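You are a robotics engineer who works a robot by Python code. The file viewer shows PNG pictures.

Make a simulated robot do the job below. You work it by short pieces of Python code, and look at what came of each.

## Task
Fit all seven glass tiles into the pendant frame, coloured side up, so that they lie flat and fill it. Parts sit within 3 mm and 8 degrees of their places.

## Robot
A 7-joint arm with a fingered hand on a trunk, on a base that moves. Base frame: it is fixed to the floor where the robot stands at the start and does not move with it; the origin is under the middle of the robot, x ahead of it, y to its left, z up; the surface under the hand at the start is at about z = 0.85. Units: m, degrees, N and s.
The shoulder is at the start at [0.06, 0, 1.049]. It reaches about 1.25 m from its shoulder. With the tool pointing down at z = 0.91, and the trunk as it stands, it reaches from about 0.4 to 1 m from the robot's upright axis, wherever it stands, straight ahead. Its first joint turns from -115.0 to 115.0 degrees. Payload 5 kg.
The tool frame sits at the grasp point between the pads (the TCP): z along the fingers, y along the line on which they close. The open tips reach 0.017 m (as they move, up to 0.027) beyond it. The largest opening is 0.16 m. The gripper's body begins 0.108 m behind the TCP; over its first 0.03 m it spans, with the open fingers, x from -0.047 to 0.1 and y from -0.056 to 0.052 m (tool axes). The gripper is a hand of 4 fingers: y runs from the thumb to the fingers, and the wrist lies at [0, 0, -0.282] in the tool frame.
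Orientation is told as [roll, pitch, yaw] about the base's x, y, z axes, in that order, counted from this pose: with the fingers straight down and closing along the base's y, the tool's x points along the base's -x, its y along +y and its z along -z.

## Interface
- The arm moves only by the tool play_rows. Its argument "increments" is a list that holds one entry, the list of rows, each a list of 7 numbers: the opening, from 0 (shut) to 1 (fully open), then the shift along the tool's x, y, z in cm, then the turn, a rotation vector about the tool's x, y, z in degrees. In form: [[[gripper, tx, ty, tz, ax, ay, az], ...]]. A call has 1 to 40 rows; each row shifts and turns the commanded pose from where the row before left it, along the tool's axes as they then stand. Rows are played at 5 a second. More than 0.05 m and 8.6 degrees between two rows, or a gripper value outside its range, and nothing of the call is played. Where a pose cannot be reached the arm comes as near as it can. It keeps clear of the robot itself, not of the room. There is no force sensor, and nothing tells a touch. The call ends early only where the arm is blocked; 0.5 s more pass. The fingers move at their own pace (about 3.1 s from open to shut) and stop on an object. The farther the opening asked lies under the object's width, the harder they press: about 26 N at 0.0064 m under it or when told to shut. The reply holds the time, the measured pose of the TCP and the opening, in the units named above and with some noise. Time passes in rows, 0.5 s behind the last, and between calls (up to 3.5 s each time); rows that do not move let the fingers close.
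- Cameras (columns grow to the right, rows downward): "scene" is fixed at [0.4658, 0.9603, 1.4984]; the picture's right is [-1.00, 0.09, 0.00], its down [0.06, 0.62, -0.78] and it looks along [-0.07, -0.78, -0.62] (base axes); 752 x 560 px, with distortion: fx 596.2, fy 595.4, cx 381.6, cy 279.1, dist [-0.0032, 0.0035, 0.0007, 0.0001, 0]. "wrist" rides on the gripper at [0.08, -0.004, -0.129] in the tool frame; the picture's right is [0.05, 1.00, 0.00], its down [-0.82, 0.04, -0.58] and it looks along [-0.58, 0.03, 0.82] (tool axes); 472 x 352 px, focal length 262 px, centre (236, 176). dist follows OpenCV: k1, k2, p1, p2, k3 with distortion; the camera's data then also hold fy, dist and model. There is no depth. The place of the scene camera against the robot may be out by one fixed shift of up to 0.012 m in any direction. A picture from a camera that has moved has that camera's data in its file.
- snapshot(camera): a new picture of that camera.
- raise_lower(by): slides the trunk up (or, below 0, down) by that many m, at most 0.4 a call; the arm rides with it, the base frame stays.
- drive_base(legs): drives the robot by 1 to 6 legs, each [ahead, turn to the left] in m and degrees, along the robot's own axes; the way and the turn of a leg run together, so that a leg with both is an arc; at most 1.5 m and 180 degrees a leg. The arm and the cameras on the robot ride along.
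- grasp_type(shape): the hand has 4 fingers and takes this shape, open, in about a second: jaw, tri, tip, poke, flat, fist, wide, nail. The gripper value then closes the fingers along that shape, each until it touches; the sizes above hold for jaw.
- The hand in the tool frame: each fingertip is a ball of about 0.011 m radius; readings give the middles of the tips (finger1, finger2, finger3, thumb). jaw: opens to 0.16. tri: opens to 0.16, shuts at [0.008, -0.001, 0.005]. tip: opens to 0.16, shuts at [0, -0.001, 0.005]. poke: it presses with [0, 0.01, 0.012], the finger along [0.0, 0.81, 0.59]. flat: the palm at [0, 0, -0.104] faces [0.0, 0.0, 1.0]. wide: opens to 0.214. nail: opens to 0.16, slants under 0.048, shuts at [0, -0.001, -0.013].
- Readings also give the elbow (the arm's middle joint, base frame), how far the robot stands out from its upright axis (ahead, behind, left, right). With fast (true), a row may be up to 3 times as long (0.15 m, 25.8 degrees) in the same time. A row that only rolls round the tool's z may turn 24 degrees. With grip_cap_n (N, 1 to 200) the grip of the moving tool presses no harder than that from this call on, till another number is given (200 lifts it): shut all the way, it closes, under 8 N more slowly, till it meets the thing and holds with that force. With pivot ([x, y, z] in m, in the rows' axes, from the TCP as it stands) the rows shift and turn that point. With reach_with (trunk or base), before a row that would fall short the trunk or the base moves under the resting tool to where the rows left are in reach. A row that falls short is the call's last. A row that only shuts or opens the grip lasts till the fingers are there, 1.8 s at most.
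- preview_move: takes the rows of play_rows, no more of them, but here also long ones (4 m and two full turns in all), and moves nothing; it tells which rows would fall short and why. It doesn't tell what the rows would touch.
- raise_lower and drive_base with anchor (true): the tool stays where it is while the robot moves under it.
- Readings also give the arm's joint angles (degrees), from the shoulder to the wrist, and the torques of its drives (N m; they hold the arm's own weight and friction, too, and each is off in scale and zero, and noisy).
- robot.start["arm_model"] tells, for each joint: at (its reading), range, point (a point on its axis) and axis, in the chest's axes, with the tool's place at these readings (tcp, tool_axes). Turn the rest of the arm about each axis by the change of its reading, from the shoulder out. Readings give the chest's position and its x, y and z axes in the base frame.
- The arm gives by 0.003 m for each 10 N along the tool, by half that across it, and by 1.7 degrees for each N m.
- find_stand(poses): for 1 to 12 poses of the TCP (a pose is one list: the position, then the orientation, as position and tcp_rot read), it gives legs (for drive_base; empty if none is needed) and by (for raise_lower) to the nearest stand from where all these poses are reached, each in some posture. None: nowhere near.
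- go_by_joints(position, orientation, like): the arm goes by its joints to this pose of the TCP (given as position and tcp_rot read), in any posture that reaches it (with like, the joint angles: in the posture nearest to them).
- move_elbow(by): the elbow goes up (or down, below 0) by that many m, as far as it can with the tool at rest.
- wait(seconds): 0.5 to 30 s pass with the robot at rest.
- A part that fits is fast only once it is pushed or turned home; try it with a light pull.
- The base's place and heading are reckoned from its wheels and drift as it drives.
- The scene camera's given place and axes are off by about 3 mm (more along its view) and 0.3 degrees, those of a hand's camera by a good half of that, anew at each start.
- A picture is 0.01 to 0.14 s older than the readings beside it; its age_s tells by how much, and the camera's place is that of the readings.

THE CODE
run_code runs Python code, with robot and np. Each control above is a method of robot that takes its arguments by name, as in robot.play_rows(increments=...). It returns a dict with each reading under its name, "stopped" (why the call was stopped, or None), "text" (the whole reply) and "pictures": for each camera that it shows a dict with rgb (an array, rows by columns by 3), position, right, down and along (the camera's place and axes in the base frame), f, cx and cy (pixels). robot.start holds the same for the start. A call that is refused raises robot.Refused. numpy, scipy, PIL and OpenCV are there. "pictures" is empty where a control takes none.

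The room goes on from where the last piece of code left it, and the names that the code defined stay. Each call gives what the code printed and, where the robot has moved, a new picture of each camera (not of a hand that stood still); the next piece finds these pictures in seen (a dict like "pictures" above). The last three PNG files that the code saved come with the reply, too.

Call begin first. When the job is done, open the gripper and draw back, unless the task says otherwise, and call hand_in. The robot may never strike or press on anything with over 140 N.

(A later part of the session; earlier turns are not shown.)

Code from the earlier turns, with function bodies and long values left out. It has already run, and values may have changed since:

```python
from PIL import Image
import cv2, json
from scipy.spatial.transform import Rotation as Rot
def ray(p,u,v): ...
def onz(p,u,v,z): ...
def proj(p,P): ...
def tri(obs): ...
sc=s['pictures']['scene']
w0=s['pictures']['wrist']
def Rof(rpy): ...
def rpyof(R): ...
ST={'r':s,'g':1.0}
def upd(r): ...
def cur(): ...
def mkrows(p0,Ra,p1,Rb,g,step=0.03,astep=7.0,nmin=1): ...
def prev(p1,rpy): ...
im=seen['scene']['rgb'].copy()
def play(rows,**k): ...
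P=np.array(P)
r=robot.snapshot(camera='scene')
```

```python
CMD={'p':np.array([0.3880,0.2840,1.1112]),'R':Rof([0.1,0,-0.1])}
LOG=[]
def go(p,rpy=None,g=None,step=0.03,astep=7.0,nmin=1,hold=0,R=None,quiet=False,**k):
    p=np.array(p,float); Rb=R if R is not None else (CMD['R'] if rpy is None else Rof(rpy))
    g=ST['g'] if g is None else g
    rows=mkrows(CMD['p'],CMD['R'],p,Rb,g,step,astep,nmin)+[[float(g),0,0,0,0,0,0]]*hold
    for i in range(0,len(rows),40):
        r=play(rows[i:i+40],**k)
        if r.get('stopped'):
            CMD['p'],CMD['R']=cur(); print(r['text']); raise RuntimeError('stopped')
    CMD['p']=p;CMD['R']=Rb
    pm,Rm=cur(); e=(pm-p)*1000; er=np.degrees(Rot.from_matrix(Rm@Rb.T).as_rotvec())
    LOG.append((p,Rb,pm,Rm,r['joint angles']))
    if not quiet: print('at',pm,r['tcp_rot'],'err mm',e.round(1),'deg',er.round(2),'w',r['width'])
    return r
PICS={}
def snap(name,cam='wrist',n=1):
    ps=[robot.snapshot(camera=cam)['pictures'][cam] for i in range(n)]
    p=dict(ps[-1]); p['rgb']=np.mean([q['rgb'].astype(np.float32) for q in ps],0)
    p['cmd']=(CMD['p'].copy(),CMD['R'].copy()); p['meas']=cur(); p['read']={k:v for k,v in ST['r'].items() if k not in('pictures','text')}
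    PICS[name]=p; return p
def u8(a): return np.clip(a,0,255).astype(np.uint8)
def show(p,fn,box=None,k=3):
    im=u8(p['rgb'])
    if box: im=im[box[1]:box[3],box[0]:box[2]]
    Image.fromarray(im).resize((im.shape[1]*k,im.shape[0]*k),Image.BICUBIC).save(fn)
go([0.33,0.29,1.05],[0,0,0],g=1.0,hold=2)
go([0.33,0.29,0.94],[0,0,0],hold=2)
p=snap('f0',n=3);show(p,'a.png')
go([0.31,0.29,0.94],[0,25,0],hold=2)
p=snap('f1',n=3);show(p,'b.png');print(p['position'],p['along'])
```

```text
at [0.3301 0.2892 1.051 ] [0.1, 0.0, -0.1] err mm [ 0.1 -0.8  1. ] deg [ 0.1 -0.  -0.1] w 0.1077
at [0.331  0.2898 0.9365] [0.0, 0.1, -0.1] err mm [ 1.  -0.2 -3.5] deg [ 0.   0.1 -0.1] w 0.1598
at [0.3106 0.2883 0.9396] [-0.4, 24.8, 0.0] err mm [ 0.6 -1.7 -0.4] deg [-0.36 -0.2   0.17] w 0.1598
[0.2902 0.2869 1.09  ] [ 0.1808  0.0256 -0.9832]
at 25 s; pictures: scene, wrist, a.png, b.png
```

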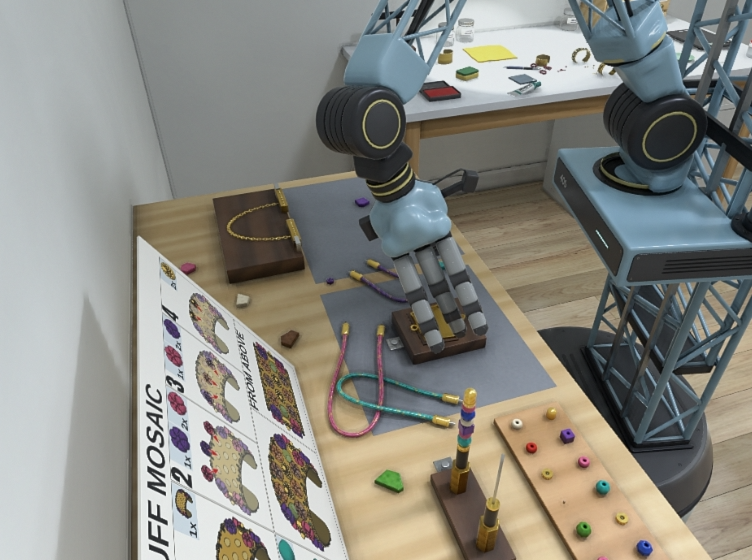

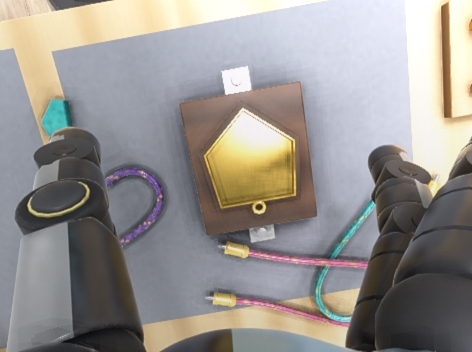

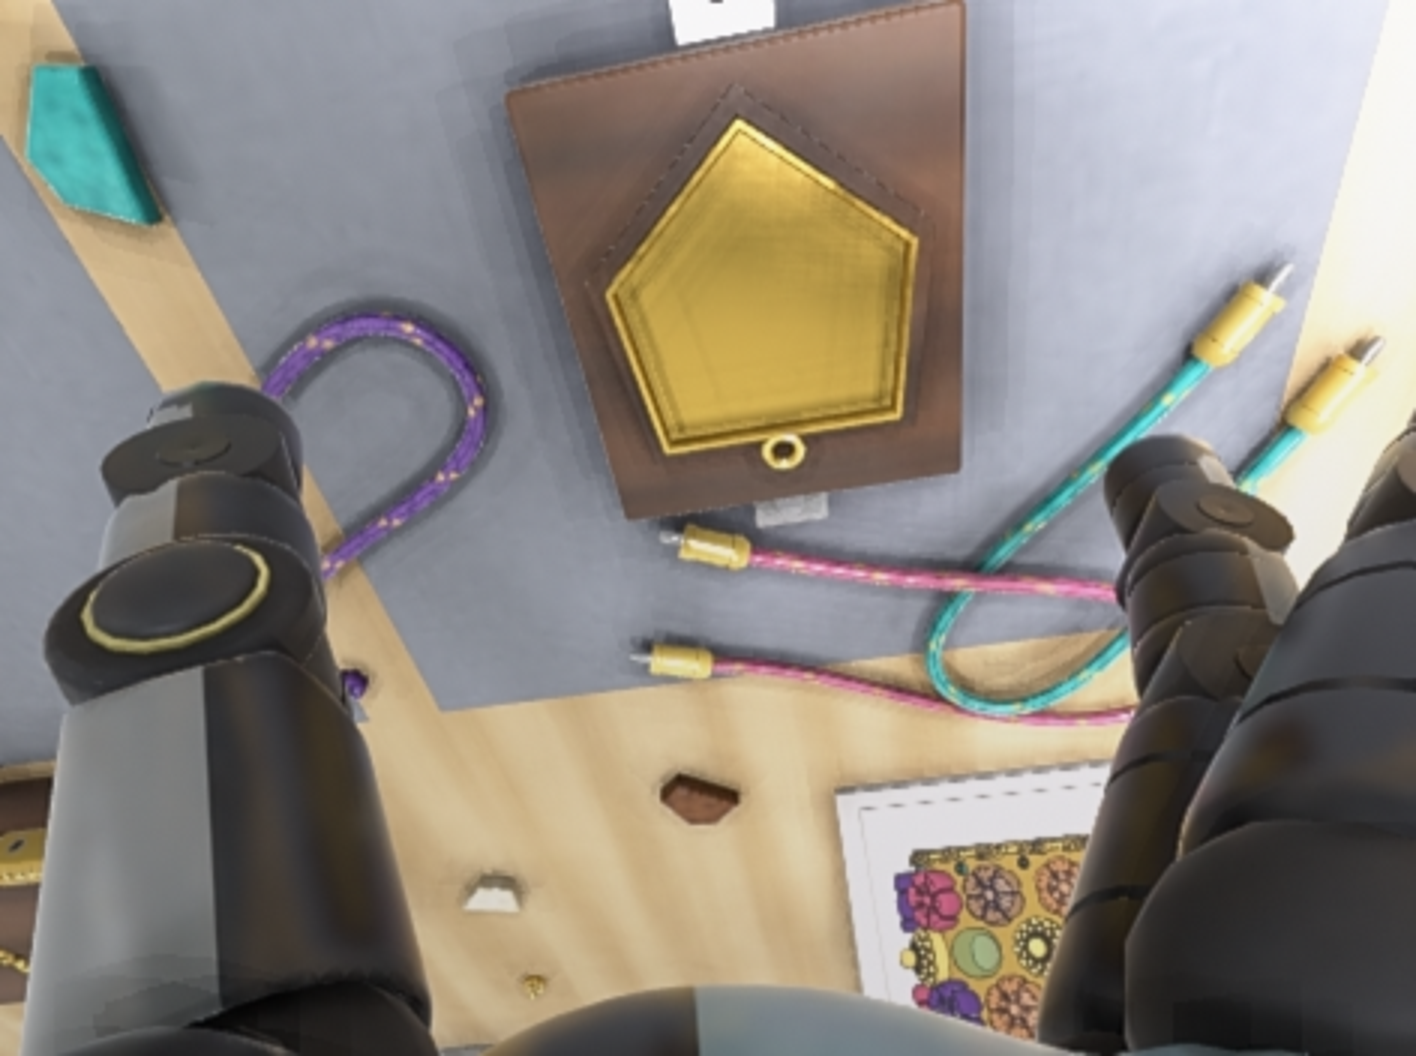

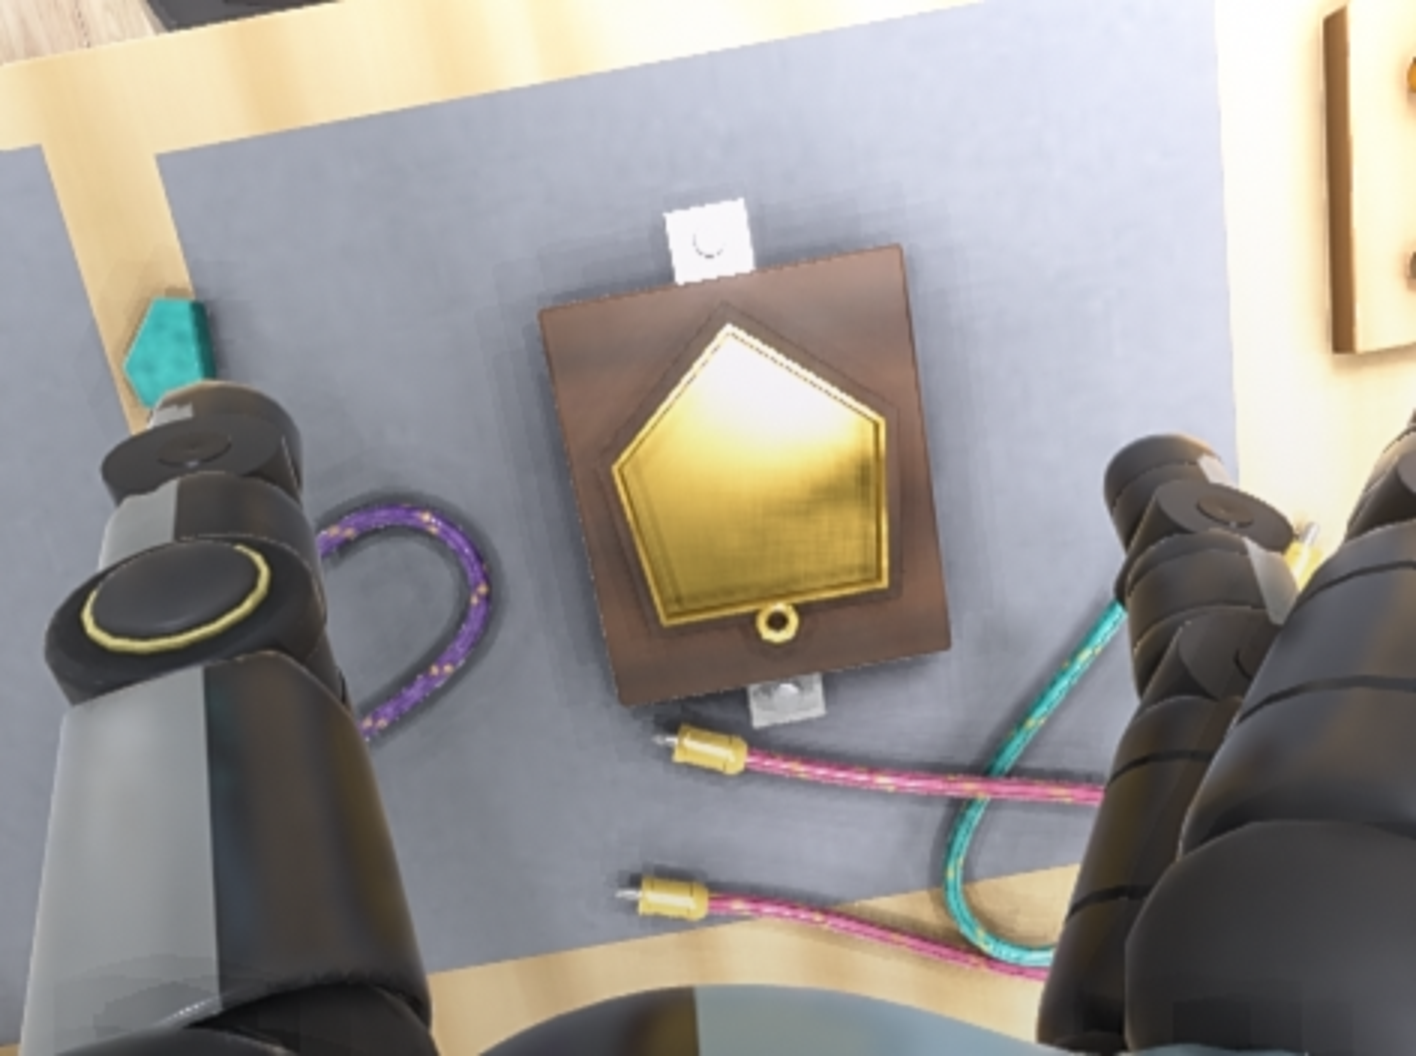

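```python
def settle(t=0.6):
    r=upd(robot.wait(seconds=t)); pm,Rm=cur()
    print('  settled err',((pm-CMD['p'])*1000).round(1),np.degrees(Rot.from_matrix(Rm@CMD['R'].T).as_rotvec()).round(2),r['joint angles'],r['chest position'][2]); return r
settle(1.0)
for i,(P,rpy) in enumerate([((0.33,0.29,0.93),(0,0,0)),((0.33,0.29,0.93),(0,0,-45)),((0.33,0.29,0.93),(0,0,-90)),((0.33,0.29,0.93),(0,0,45)),((0.33,0.29,0.93),(0,0,90))]):
    go(P,rpy,step=0.015,hold=2); settle()
    p=snap('f%d'%(i+2),n=3)
def mosaic(names,fn,k=2,cols=3,box=None):
    ims=[u8(PICS[n]['rgb']) for n in names]
    if box: ims=[i[box[1]:box[3],box[0]:box[2]] for i in ims]
    while len(ims)%cols: ims.append(np.zeros_like(ims[0]))
    im=np.vstack([np.hstack(ims[i:i+cols]) for i in range(0,len(ims),cols)])
    Image.fromarray(im).resize((int(im.shape[1]*k),int(im.shape[0]*k)),Image.BICUBIC).save(fn)
mosaic(['f%d'%i for i in range(2,7)],'a.png',k=2,box=(110,0,380,240))
```

```text
settled err [ 1.  -1.8 -0.5] [-0.36 -0.2   0.17] [0.5, 28.9, 36.8, 109.7, -3.1, 67.4, -52.6] 1.0497
at [0.3315 0.2903 0.9317] [-0.1, -0.2, -0.2] err mm [1.5 0.3 1.7] deg [-0.1 -0.2 -0.2] w 0.1598
  settled err [1.5 0.2 1.6] [-0.1 -0.1 -0.2] [-4.5, 18.2, 33.7, 121.1, -14.5, 44.4, -42.6] 1.0497
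at [0.3313 0.2892 0.929 ] [-0.2, 0.1, -45.3] err mm [ 1.3 -0.8 -1. ] deg [-0.07  0.21 -0.3 ] w 0.1598
  settled err [ 1.2 -0.7 -0.9] [-0.14  0.14 -0.1 ] [-12.5, 17.0, 24.3, 121.1, -10.1, 44.0, -1.9] 1.0497
at [0.3313 0.2889 0.9293] [-0.1, -0.2, -90.1] err mm [ 1.3 -1.1 -0.7] deg [-0.2  0.1 -0.1] w 0.1598
  settled err [ 1.4 -1.  -0.9] [-0.2  0.2 -0.1] [-20.2, 16.2, 15.4, 121.1, -6.4, 43.6, 39.6] 1.0497
at [0.3314 0.2902 0.9304] [0.0, 0.2, 45.3] err mm [1.4 0.2 0.4] deg [-0.14  0.14  0.3 ] w 0.1598
  settled err [1.4 0.2 0.3] [-0.21  0.07  0.  ] [4.0, 20.5, 43.9, 121.1, -19.9, 45.6, -82.9] 1.0496
at [0.3306 0.2885 0.9296] [-0.1, 0.2, 90.0] err mm [ 0.6 -1.5 -0.4] deg [-0.2 -0.1  0. ] w 0.1598
  settled err [ 0.4 -1.6 -0.3] [-0.2 -0.1 -0.1] [11.9, 24.0, 54.4, 121.2, -26.9, 47.6, -121.2] 1.0496
at 41 s; pictures: scene, wrist, a.png
```

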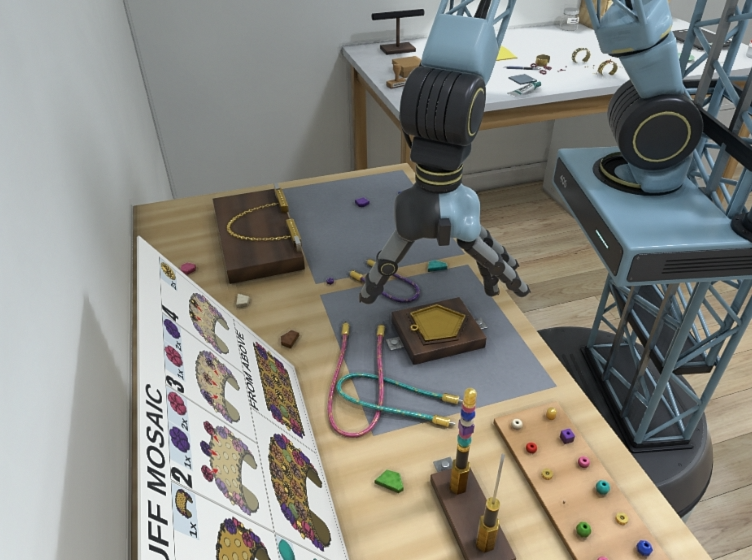

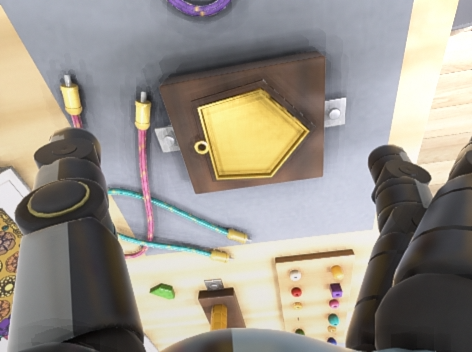

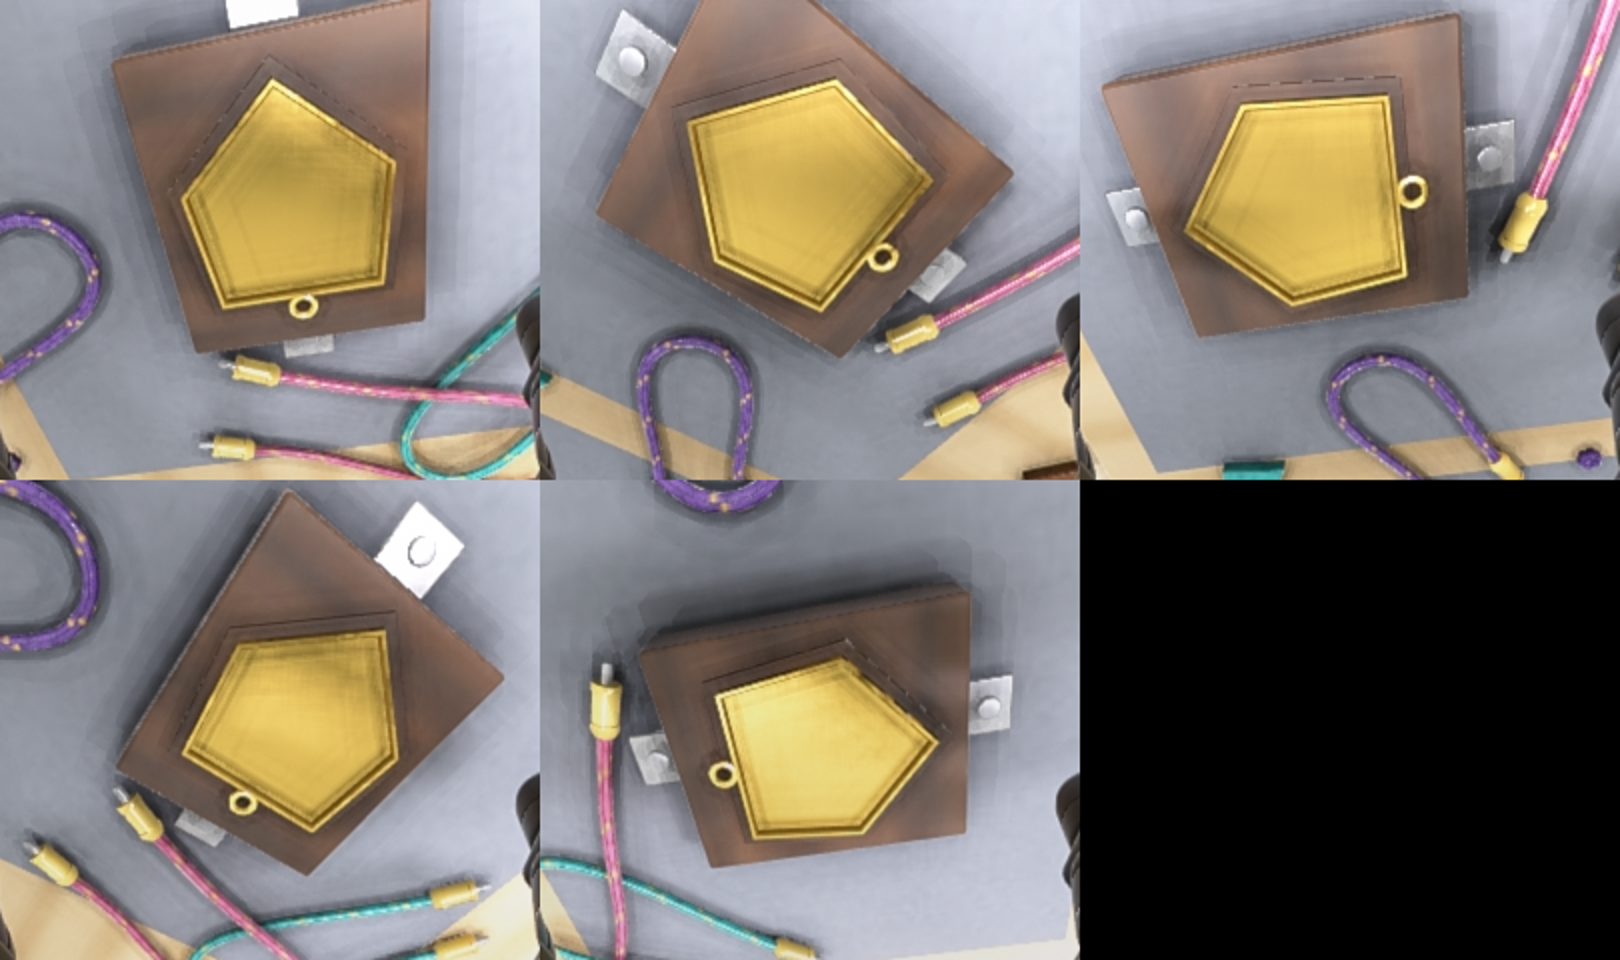

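```python
def look(name,xy,yaw,z=0.915,off=0.03,pitch=0,g=None):
    R=Rof([0,0,yaw])@Rot.from_euler('y',pitch,degrees=True).as_matrix()
    tx=Rof([0,0,yaw])[:,0]
    P=np.array([xy[0],xy[1],z])-off*tx
    go(P,R=R,g=g,step=0.02,hold=2,quiet=True); r=upd(robot.wait(seconds=0.7))
    pm,Rm=cur(); print(name,((pm-CMD['p'])*1000).round(1),np.round(r['joint angles']))
    return snap(name,n=3)
go([0.33,0.29,0.96],[0,0,45])
go([0.32,0.13,0.96],[0,0,0])
look('teal0',(0.29,0.13),0,z=0.92)
look('teal1',(0.29,0.13),-60,z=0.92)
look('teal2',(0.29,0.13),60,z=0.92)
go(CMD['p']+[0,0,0.03],[0,0,30])
go([0.35,-0.1,0.95],[0,0,0])
look('blue0',(0.32,-0.11),0,z=0.91)
look('blue1',(0.32,-0.11),-60,z=0.91)
look('blue2',(0.32,-0.11),60,z=0.92)
go(CMD['p']+[0,0,0.03],[0,0,30])
look('purple2',(0.41,-0.09),60,z=0.94)
look('purple0',(0.41,-0.09),0,z=0.915)
look('purple1',(0.41,-0.09),-60,z=0.94)
mosaic([c+str(i) for c in('teal','blue','purple') for i in range(3)],'a.png',k=2,box=(110,0,380,200))
```

```text
at [0.3318 0.2893 0.9594] [0.0, -0.1, 44.8] err mm [ 1.8 -0.7 -0.6] deg [ 0.07 -0.07 -0.2 ] w 0.1598
at [0.3189 0.13   0.9596] [0.0, -0.4, 0.2] err mm [-1.1  0.  -0.4] deg [ 0.  -0.4  0.2] w 0.1598
teal0 [1.6 0.4 0.1] [ 15.  11.  34. 132. -10.  39. -63.]
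teal1 [ 1.7 -1.4  0.6] [  9.   8.  25. 135.  -6.  38. -10.]
teal2 [ 0.6 -1.9  1.2] [  21.   12.   46.  133.  -14.   40. -116.]
at [0.3052 0.155  0.9496] [-0.1, -0.2, 29.8] err mm [ 0.2 -1.  -0.4] deg [ 0.01 -0.22 -0.2 ] w 0.1598
at [ 0.3524 -0.1011  0.9508] [-0.1, 0.0, -0.2] err mm [ 2.4 -1.1  0.8] deg [-0.1  0.  -0.2] w 0.1598
blue0 [ 1.  -1.   0.7] [ 27.  13.  15. 129.  -6.  39. -98.]
blue1 [ 1.3 -0.5  1.2] [ 21.  12.   4. 130.  -1.  38. -46.]
blue2 [-0.6 -1.8  1.4] [  29.   10.   20.  131.   -6.   39. -155.]
at [ 0.3354 -0.0839  0.9525] [0.0, -0.2, 30.0] err mm [0.4 0.1 2.5] deg [ 0.1  -0.17  0.  ] w 0.1598
purple2 [-1.3 -2.3  1. ] [  23.   16.   19.  119.   -8.   46. -150.]
purple0 [ 1.9 -0.5  0.5] [ 15.  19.   6. 118.  -3.  43. -96.]
purple1 [ 0.1 -1.3  2.8] [  8.  16.  -5. 118.   2.  46. -44.]
at 77 s; pictures: scene, wrist, a.png
```

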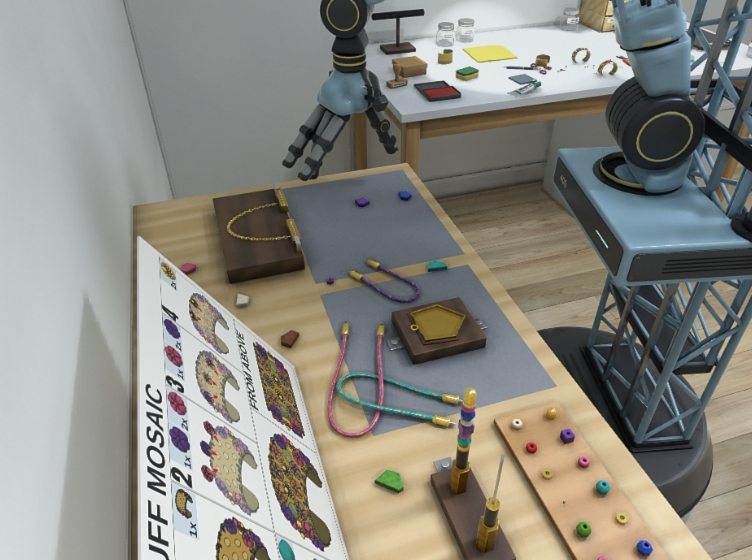

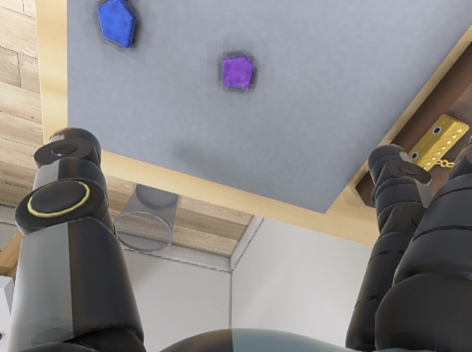

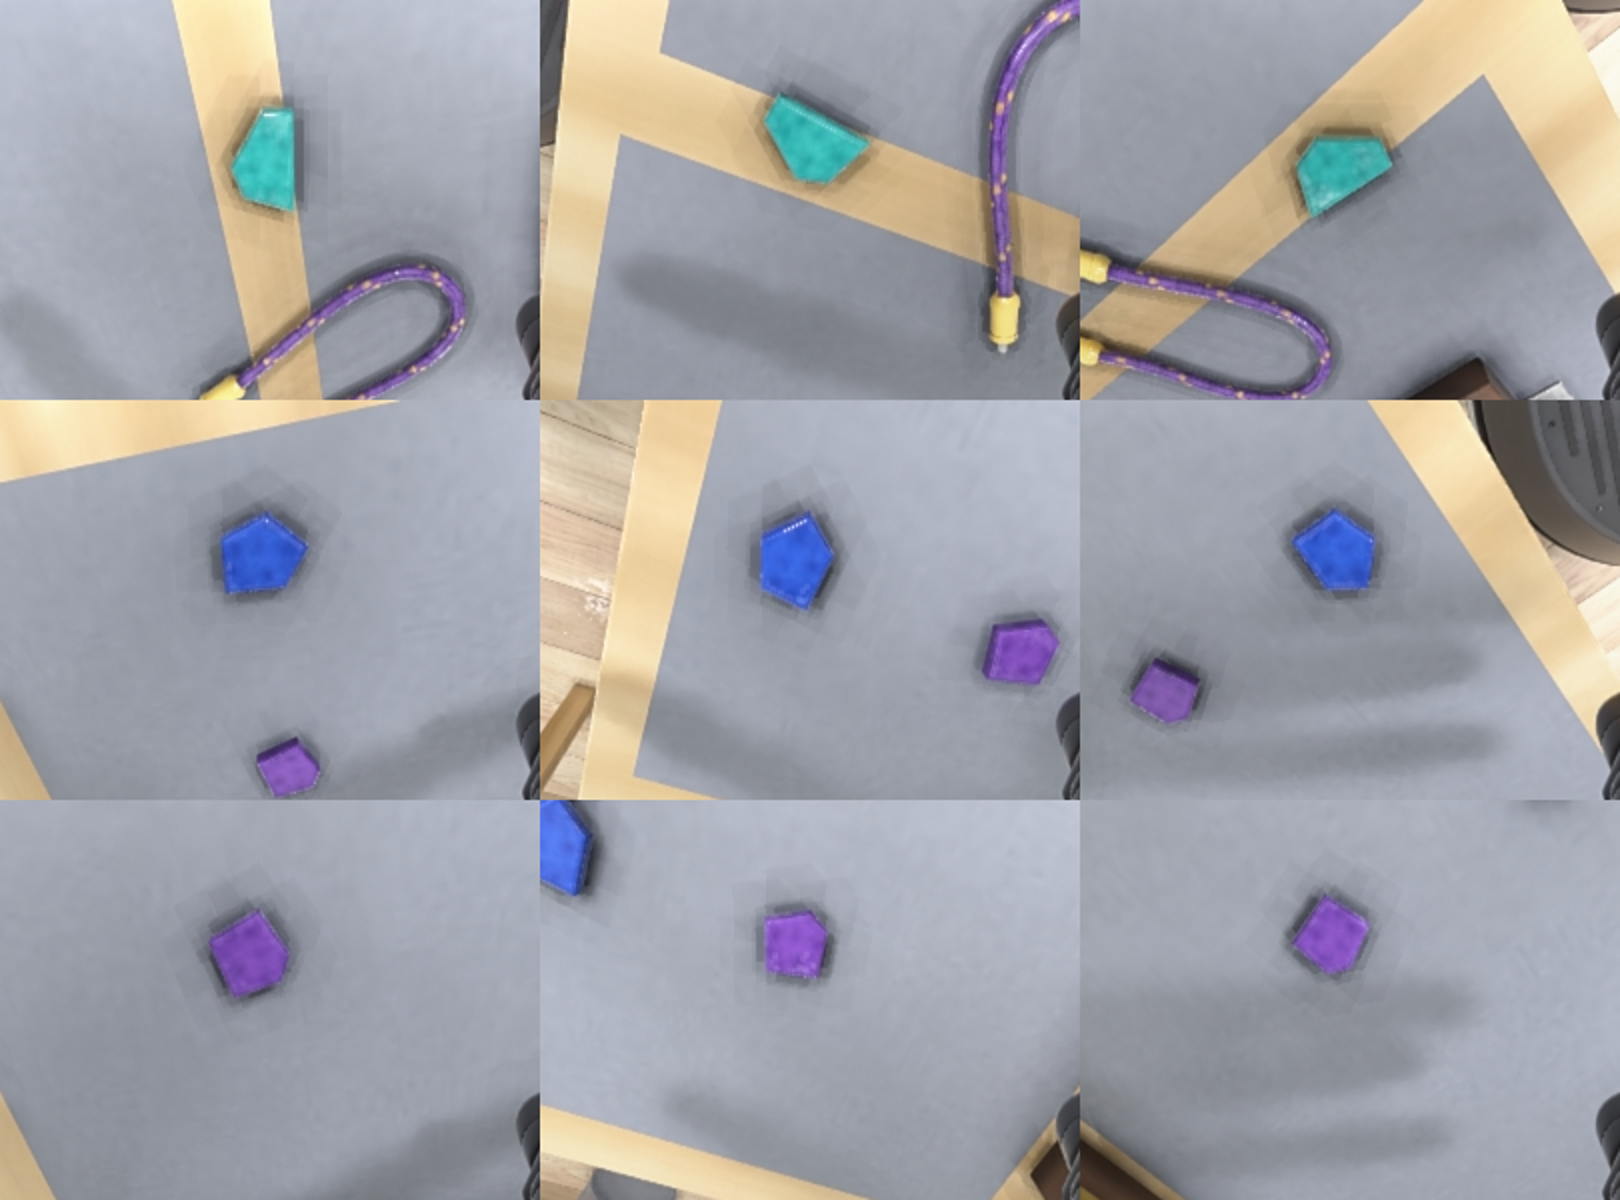

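```python
E=np.array([(l[2]-l[0]) for l in LOG[3:]]);print(E.mean(0)*1000,E.std(0)*1000)
go([0.42,-0.05,1.08],[0,0,0])
go([0.48,0.12,1.08],[0,0,0],hold=3);p=snap('ov0');show(p,'a.png')
go([0.40,0.25,1.12],[0,-20,50],hold=3);p=snap('ov1');show(p,'b.png')
```

```text
[ 0.78947368 -0.82429075  0.63157895] [0.99572493 0.73184486 1.02805521]
at [ 0.4195 -0.0519  1.084 ] [0.1, -0.1, 0.0] err mm [-0.5 -1.9  4. ] deg [ 0.1 -0.1  0. ] w 0.1598
at [0.4825 0.1191 1.0822] [0.1, -0.1, -0.1] err mm [ 2.5 -0.9  2.2] deg [ 0.1 -0.1 -0.1] w 0.1598
at [0.4011 0.2518 1.1228] [0.0, -20.1, 50.0] err mm [1.1 1.8 2.8] deg [ 0.08 -0.06  0.  ] w 0.1598
at 84 s; pictures: scene, wrist, a.png, b.png
```

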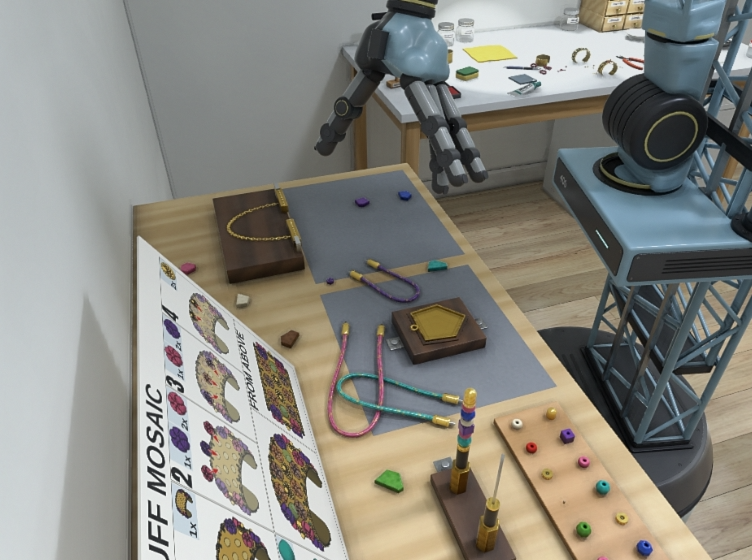

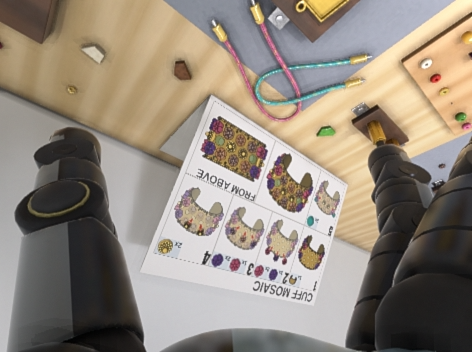

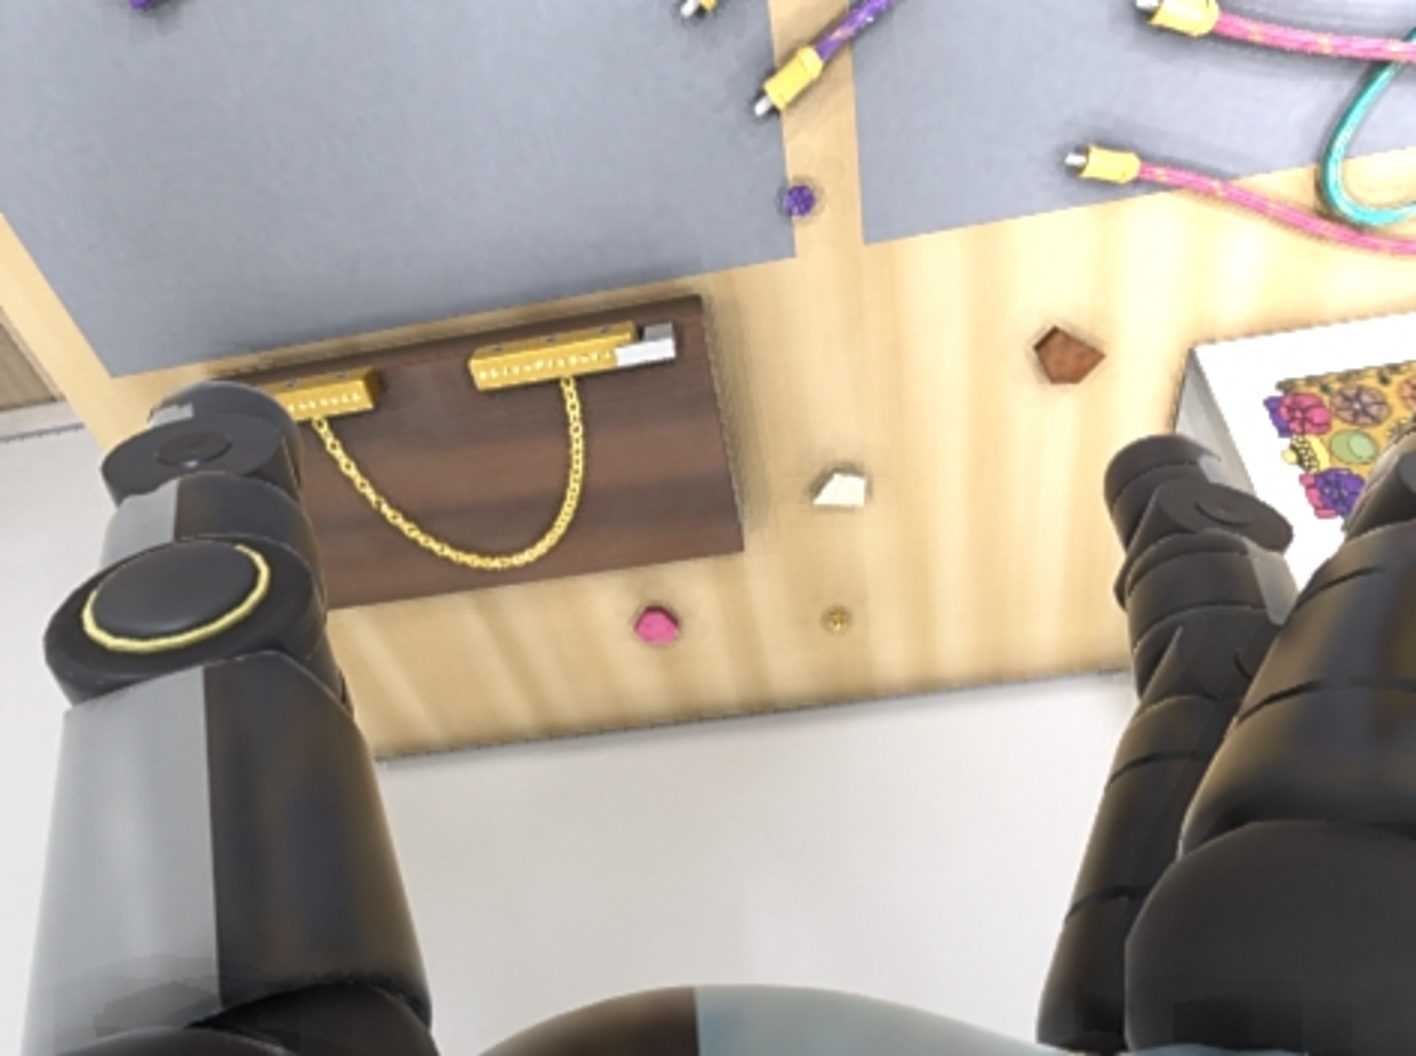

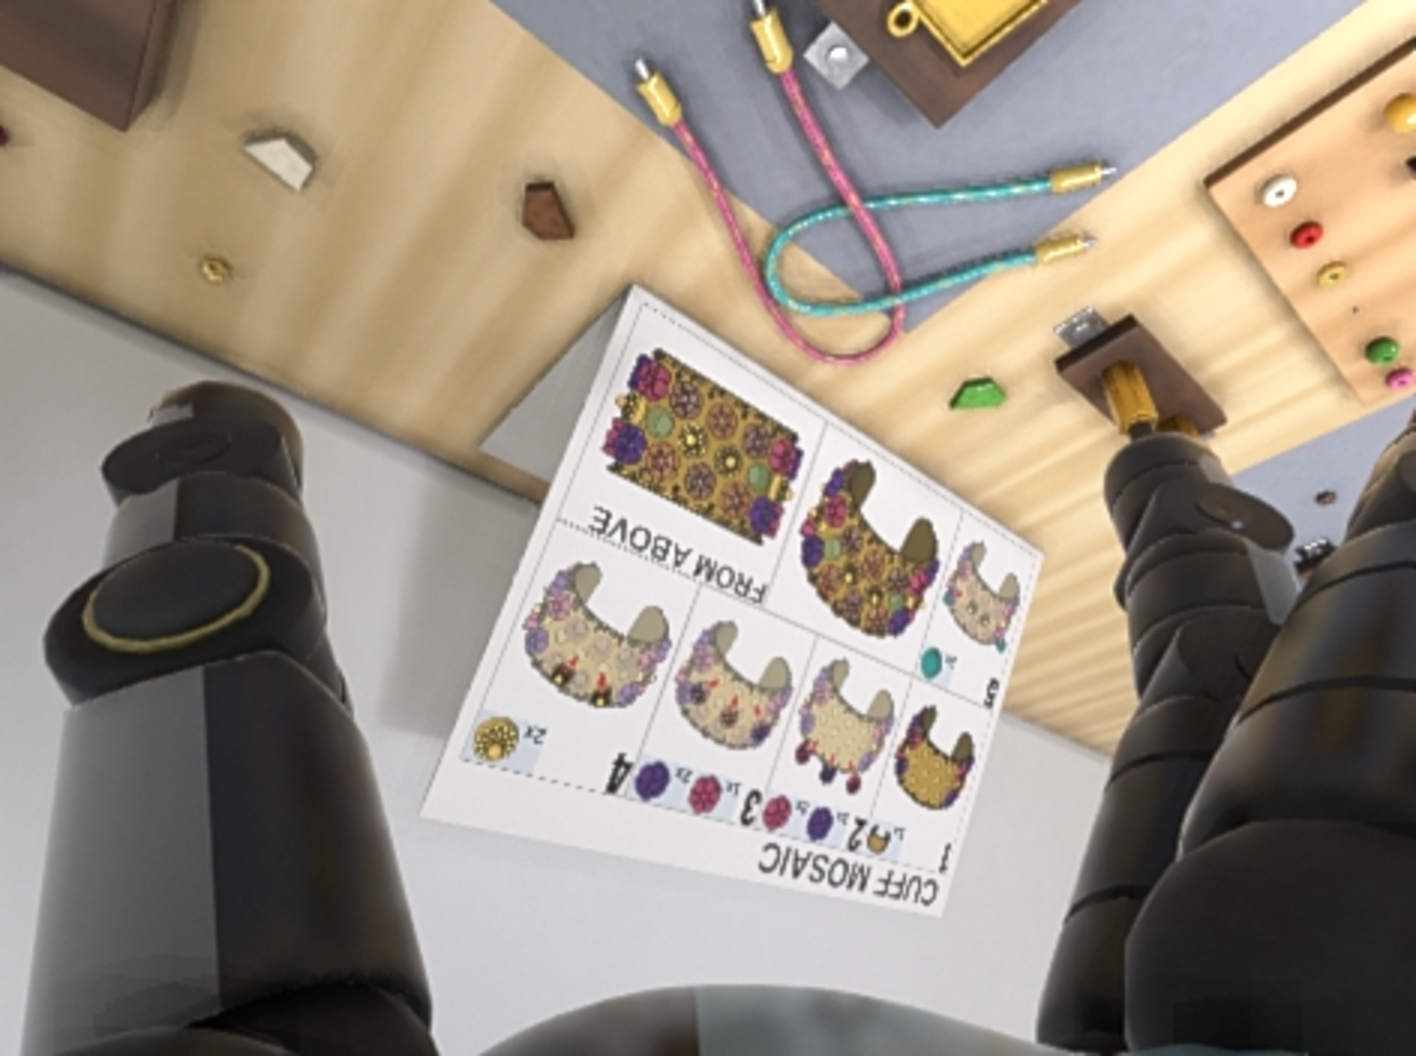

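```python
o0,o1=PICS['ov0'],PICS['ov1']
def t3(u): return (u-1)/3
print('card BL',tri([(o0,t3(1195),t3(347)),(o1,t3(633),t3(285)),(w0,t3(870),t3(150))]))
print('card TL',tri([(sc,138,236),(o1,t3(420),t3(817))]))
print('card back',onz(o1,t3(480),t3(447),0.855),onz(w0,t3(886),t3(503),0.855))
print('card BR',onz(o1,t3(1044),t3(553),0.855))
print('wall',onz(o0,t3(380),t3(760),0.855),onz(o0,t3(1120),t3(672),0.855),onz(o1,t3(1100),t3(752),0.855))
print('block corner',tri([(o0,t3(743),t3(550)),(o1,t3(125),t3(130)),(w0,t3(424),t3(386))]), tri([(o0,t3(700),t3(297)),(w0,t3(303),t3(92))]))
print('clasp',tri([(o0,t3(675),t3(358)),(w0,t3(262),t3(135))]))
print('mat corner',tri([(o0,t3(864),t3(245)),(PICS['f0'],t3(443),t3(711))]), tri([(o0,t3(864),t3(245)),(sc,320.3,295.5)]))
print('gold bead',tri([(o0,t3(837),t3(620)),(o1,t3(216),t3(270)),(w0,t3(568),t3(483))]))
print('purple bead',onz(o0,t3(798),t3(200),0.86))
print('green',tri([(o1,t3(978),t3(396)),(PICS['f6'],161,291)]),onz(o1,t3(978),t3(396),0.863))
print('post base',onz(o1,t3(1122),t3(375),0.87), onz(sc,458,492,0.87), onz(sc,487,548,0.87))
b=onz(sc,458,492,0.87)
for z in (0.98,1.0,1.02,1.04): print(z,proj(sc,[b[0],b[1],z]))
for n,(u,v) in dict(brown=(1066,358),white=(840,491),pink=(657,627)).items(): print(n,onz(o0,t3(u),t3(v),0.863))
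```

```text
card BL [0.53616284 0.3549382  0.85556866]
card TL [0.68575542 0.38693302 1.11758772]
card back [0.71617614 0.39269269 0.855     ] [0.72204595 0.39756987 0.855     ]
card BR [0.44220637 0.75718825 0.855     ]
wall [ 0.86388704 -0.0903313   0.855     ] [0.75386022 0.39744149 0.855     ] [0.53947303 1.28036414 0.855     ]
block corner [0.65094305 0.14689925 0.87619995] [0.52071293 0.11836045 0.87178414]
clasp [0.53504395 0.10981876 0.89967419]
mat corner [0.49896126 0.19159477 0.84777798] [0.49829092 0.19016446 0.85698389]
gold bead [0.72170245 0.2109457  0.84987277]
purple bead [0.47909905 0.15884292 0.86      ]
green [0.41681053 0.54326844 0.85976992] [0.41423546 0.54045494 0.863     ]
post base [0.33751527 0.56591142 0.87      ] [0.34183545 0.57847898 0.87      ] [0.32335051 0.64760916 0.87      ]
0.98 [[466.2835533  433.46727487]]
1.0 [[467.9900922  421.43573618]]
1.02 [[469.76675021 408.90925147]]
1.04 [[471.61791353 395.85668982]]
brown [0.54223239 0.29238643 0.863     ]
white [0.62109137 0.19707474 0.863     ]
pink [0.72177301 0.10231557 0.863     ]
at 84 s; pictures: none, as the robot has not moved
```

```python
th=np.radians(12.9); TU=np.array([np.cos(th),np.sin(th),0]); TV=np.array([-np.sin(th),np.cos(th),0])
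def seg(a,b,r,n=5): return [list(np.array(a)+(np.array(b)-np.array(a))*t)+[r] for t in np.linspace(0,1,n)]
def handspheres(g):
    w=g*0.16/2
    S=[]
    if g<0.33:
        for sg in(1,-1):
            S+=seg((0,sg*(w+0.012),-0.013),(0,sg*(w+0.04),-0.028),0.013,3)+seg((0,sg*(w+0.04),-0.028),(0,sg*(w*0.6+0.06),-0.065),0.017,3)+seg((0,sg*(w*0.6+0.06),-0.065),(0,sg*0.04,-0.115),0.018,4)
    else:
        for sg in(1,-1):
            S+=seg((0,sg*(w+0.012),0.005),(0,sg*(w*0.6+0.045),-0.05),0.014,5)+seg((0,sg*(w*0.6+0.045),-0.05),(0,sg*0.04,-0.115),0.018,5)
    for x in(-0.03,0.03): S+=seg((x,0.124,-0.014),(x,0.045,-0.11),0.013,9)
    for x in(-0.025,0.025):
        for y in(-0.028,0.028): S+=seg((x,y,-0.13),(x,y,-0.19),0.032,3)
    S+=seg((0,0,-0.2),(0,0,-0.26),0.045,3)+seg((0,0,-0.29),(0,0,-0.33),0.075,2)
    S+=seg((0.05,0,-0.15),(0.095,0,-0.145),0.028,3)+[[-0.055,0,-0.15,0.025]]
    return np.array(S)
def boxd(P,o,lo,hi):
    q=np.stack([(P-o)@TU,(P-o)@TV,P[:,2]],1); d=np.maximum(np.array(lo)-q,q-np.array(hi))
    return np.linalg.norm(np.maximum(d,0),axis=1)+np.minimum(d.max(1),0)
def clear(p,R,g):
    S=handspheres(g);P=S[:,:3]@R.T+p;r=S[:,3];D={}
    o=np.array([0.536,0.352,0.852]);u=(P-o)@TU;v=(P-o)@TV;z=P[:,2]-0.852
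    n=np.array([-0.265,0.153]);n/=np.linalg.norm(n)
    d1=np.maximum(u*n[0]+z*n[1],z-0.268);d2=np.maximum(-v,v-0.42)
    D['card']=np.hypot(np.maximum(d1,0),np.maximum(d2,0))+np.minimum(np.maximum(d1,d2),0)
    D['wall']=-(P-np.array([0.754,0.397,0]))@TU
    for i,(c,h) in enumerate([((0.339,0.572),1.055),((0.322,0.645),1.03)]):
        D['post%d'%i]=np.hypot(np.maximum(np.hypot(P[:,0]-c[0],P[:,1]-c[1])-0.012,0),np.maximum(P[:,2]-h,0))
    D['postbase']=boxd(P,np.array([0.339,0.572,0]),(-0.035,-0.035,0),(0.035,0.12,0.872))
    D['nblock']=boxd(P,np.array([0.651,0.147,0]),(-0.134,-0.27,0),(0,0,0.877))
    D['clasp']=boxd(P,np.array([0.535,0.110,0]),(-0.012,-0.22,0),(0.01,0.0,0.902))
    D['fblock']=boxd(P,np.array([0.322,0.298,0]),(-0.06,-0.055,0),(0.06,0.055,0.882))
    m={k:(d-r).min() for k,d in D.items()};k=min(m,key=m.get)
    return m[k],k
def lookpose(xy,yaw,z,off=0.03,pitch=0):
    R=Rof([0,0,yaw])@Rot.from_euler('y',pitch,degrees=True).as_matrix()
    return np.array([xy[0],xy[1],z])-off*Rof([0,0,yaw])[:,0],R
TXY=dict(brown=(0.543,0.294),white=(0.622,0.198),pink=(0.723,0.103),green=(0.417,0.545))
for n,xy in TXY.items():
    print(n,[(y,int(clear(*lookpose(xy,y,0.92,0.02),0.3)[0]*1000),clear(*lookpose(xy,y,0.92,0.02),0.3)[1]) for y in range(-180,180,20)])
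```

```text
brown [(-180, 40, 'card'), (-160, 40, 'card'), (-140, 31, 'card'), (-120, 39, 'card'), (-100, 58, 'card'), (-80, 39, 'card'), (-60, 0, 'card'), (-40, -37, 'card'), (-20, -31, 'card'), (0, -32, 'card'), (20, 3, 'card'), (40, 34, 'card'), (60, 42, 'card'), (80, 40, 'card'), (100, 24, 'card'), (120, 3, 'card'), (140, 2, 'card'), (160, 20, 'card')]
white [(-180, 23, 'clasp'), (-160, 44, 'nblock'), (-140, 44, 'nblock'), (-120, 45, 'nblock'), (-100, 41, 'wall'), (-80, 35, 'wall'), (-60, 26, 'wall'), (-40, 31, 'wall'), (-20, 44, 'nblock'), (0, 33, 'card'), (20, 27, 'card'), (40, 24, 'card'), (60, 54, 'card'), (80, 72, 'nblock'), (100, 57, 'clasp'), (120, 24, 'clasp'), (140, 19, 'clasp'), (160, 19, 'clasp')]
pink [(-180, -5, 'wall'), (-160, -6, 'wall'), (-140, 1, 'wall'), (-120, -14, 'wall'), (-100, -35, 'wall'), (-80, -41, 'wall'), (-60, -50, 'wall'), (-40, -46, 'wall'), (-20, -26, 'wall'), (0, -2, 'wall'), (20, -3, 'wall'), (40, 3, 'wall'), (60, 7, 'wall'), (80, 1, 'wall'), (100, 2, 'wall'), (120, 12, 'wall'), (140, 22, 'wall'), (160, 4, 'wall')]
green [(-180, -10, 'post0'), (-160, -13, 'post0'), (-140, -7, 'post0'), (-120, -18, 'post0'), (-100, -11, 'card'), (-80, -16, 'card'), (-60, -24, 'card'), (-40, -20, 'card'), (-20, -17, 'post0'), (0, -9, 'post0'), (20, 14, 'post0'), (40, -11, 'post1'), (60, -13, 'post0'), (80, -18, 'post0'), (100, -13, 'post0'), (120, -12, 'post0'), (140, -11, 'post0'), (160, -9, 'post0')]
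at 84 s; pictures: none, as the robot has not moved
```

```python
_hs=handspheres
def handspheres(g):
    S=_hs(g).copy(); S[S[:,3]==0.075,3]=0.062; return S
def pathclear(p0,Ra,p1,Rb,g):
    rv=Rot.from_matrix(Ra.T@Rb).as_rotvec()
    n=int(max(2,np.linalg.norm(p1-p0)/0.01,np.degrees(np.linalg.norm(rv))/4))
    return min((clear(p0+(p1-p0)*t,Ra@Rot.from_rotvec(rv*t).as_matrix(),g) for t in np.linspace(0,1,n+1)),key=lambda a:a[0])
def sgo(p,rpy=None,R=None,margin=0.012,**k):
    p=np.array(p,float);Rb=R if R is not None else (CMD['R'] if rpy is None else Rof(rpy))
    c=pathclear(CMD['p'],CMD['R'],p,Rb,max(ST['g'],k.get('g') or 0))
    if c[0]<margin: raise RuntimeError('clearance %s'%(c,))
    return go(p,R=Rb,**k)
def look(name,xy,yaw,z=0.915,off=0.03,pitch=0,g=None,margin=0.012):
    P,R=lookpose(xy,yaw,z,off,pitch)
    sgo(P,R=R,g=g,step=0.02,hold=2,quiet=True,margin=margin); r=upd(robot.wait(seconds=0.7))
    pm,Rm=cur(); print(name,((pm-CMD['p'])*1000).round(1),np.round(r['joint angles']))
    return snap(name,n=3)
CMD['p']=CMD['p']+np.array([0.0008,-0.0008,0.0006])
sgo([0.45,0.25,1.05],[0,0,60],g=0.3,hold=8)
look('brown0',TXY['brown'],60,z=0.91,off=0.02)
look('white0',TXY['white'],75,z=0.91,off=0.02)
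look('pink0',TXY['pink'],60,z=0.92,off=0.005)
look('pink1',TXY['pink'],15,z=0.92,off=0.005)
sgo([0.64,0.16,0.94],[0,0,0])
look('white1',TXY['white'],-10,z=0.91,off=0.02)
look('white2',TXY['white'],-90,z=0.91,off=0.02)
look('brown1',TXY['brown'],-95,z=0.91,off=0.02)
look('brown2',TXY['brown'],-150,z=0.91,off=0.02)
mosaic(['brown0','brown1','brown2','white0','white1','white2','pink0','pink1'],'a.png',k=2,box=(110,0,380,200))
```

```text
at [0.453  0.2498 1.0536] [0.0, -0.2, 59.9] err mm [ 3.  -0.2  3.6] deg [ 0.17 -0.1  -0.1 ] w 0.0488
brown0 [-0.4 -0.2  1.1] [ -14.   37.   17.   90.  -12.   55. -116.]
white0 [ 0.6 -0.8  0.2] [  -4.   41.   20.   83.  -15.   58. -138.]
pink0 [-0.8  1.3  1.8] [   1.   49.   16.   66.  -13.   67. -135.]
Traceback (most recent call last):
  File "code13", line 24, in <module>
    look('pink1',TXY['pink'],15,z=0.92,off=0.005)
    ~~~~^^^^^^^^^^^^^^^^^^^^^^^^^^^^^^^^^^^^^^^^^
  File "code13", line 16, in look
    sgo(P,R=R,g=g,step=0.02,hold=2,quiet=True,margin=margin); r=upd(robot.wait(seconds=0.7))
    ~~~^^^^^^^^^^^^^^^^^^^^^^^^^^^^^^^^^^^^^^^^^^^^^^^^^^^^^
  File "code13", line 12, in sgo
    if c[0]<margin: raise RuntimeError('clearance %s'%(c,))
                    ^^^^^^^^^^^^^^^^^^^^^^^^^^^^^^^^^^^^^^^
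RuntimeError: clearance (np.float64(0.010893427500428168), 'wall')
at 95 s; pictures: scene, wrist
```

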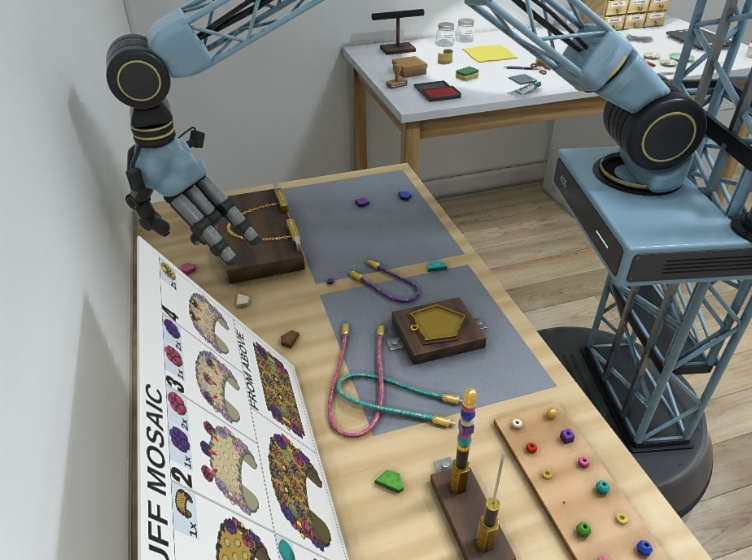

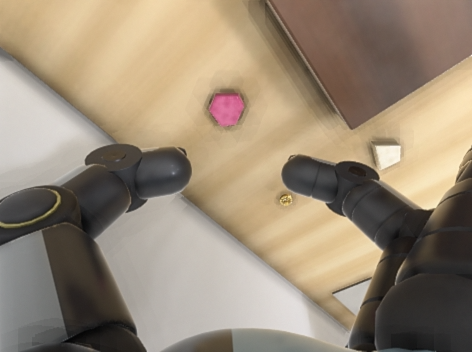

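```python
look('pink1',TXY['pink'],15,z=0.92,off=-0.005)
sgo([0.64,0.16,0.94],[0,0,0])
look('white1',TXY['white'],-10,z=0.91,off=0.02)
look('white2',TXY['white'],-90,z=0.91,off=0.02)
look('brown1',TXY['brown'],-95,z=0.91,off=0.02)
look('brown2',TXY['brown'],-150,z=0.91,off=0.02)
mosaic(['brown0','brown1','brown2','white0','white1','white2','pink0','pink1'],'a.png',k=4,box=(170,20,300,140))
```

```text
pink1 [-0.5 -0.   0.4] [ -4.  47.   6.  68.  -4.  65. -95.]
at [0.639  0.1592 0.9408] [0.0, 0.0, -0.1] err mm [-1.  -0.8  0.8] deg [ 0.   0.  -0.1] w 0.0488
white1 [ 0.2 -2.4  1.5] [-14.  40.   1.  81.  -1.  58. -65.]
white2 [1.  0.4 1.9] [-25.  39. -18.  86.  13.  57.   4.]
brown1 [2.3 0.  0.4] [-26.  34.  -4.  94.   3.  52.  26.]
brown2 [ 1.5 -0.5  0.8] [-27.  33.  -4.  96.   2.  52.  82.]
at 110 s; pictures: scene, wrist, a.png
```

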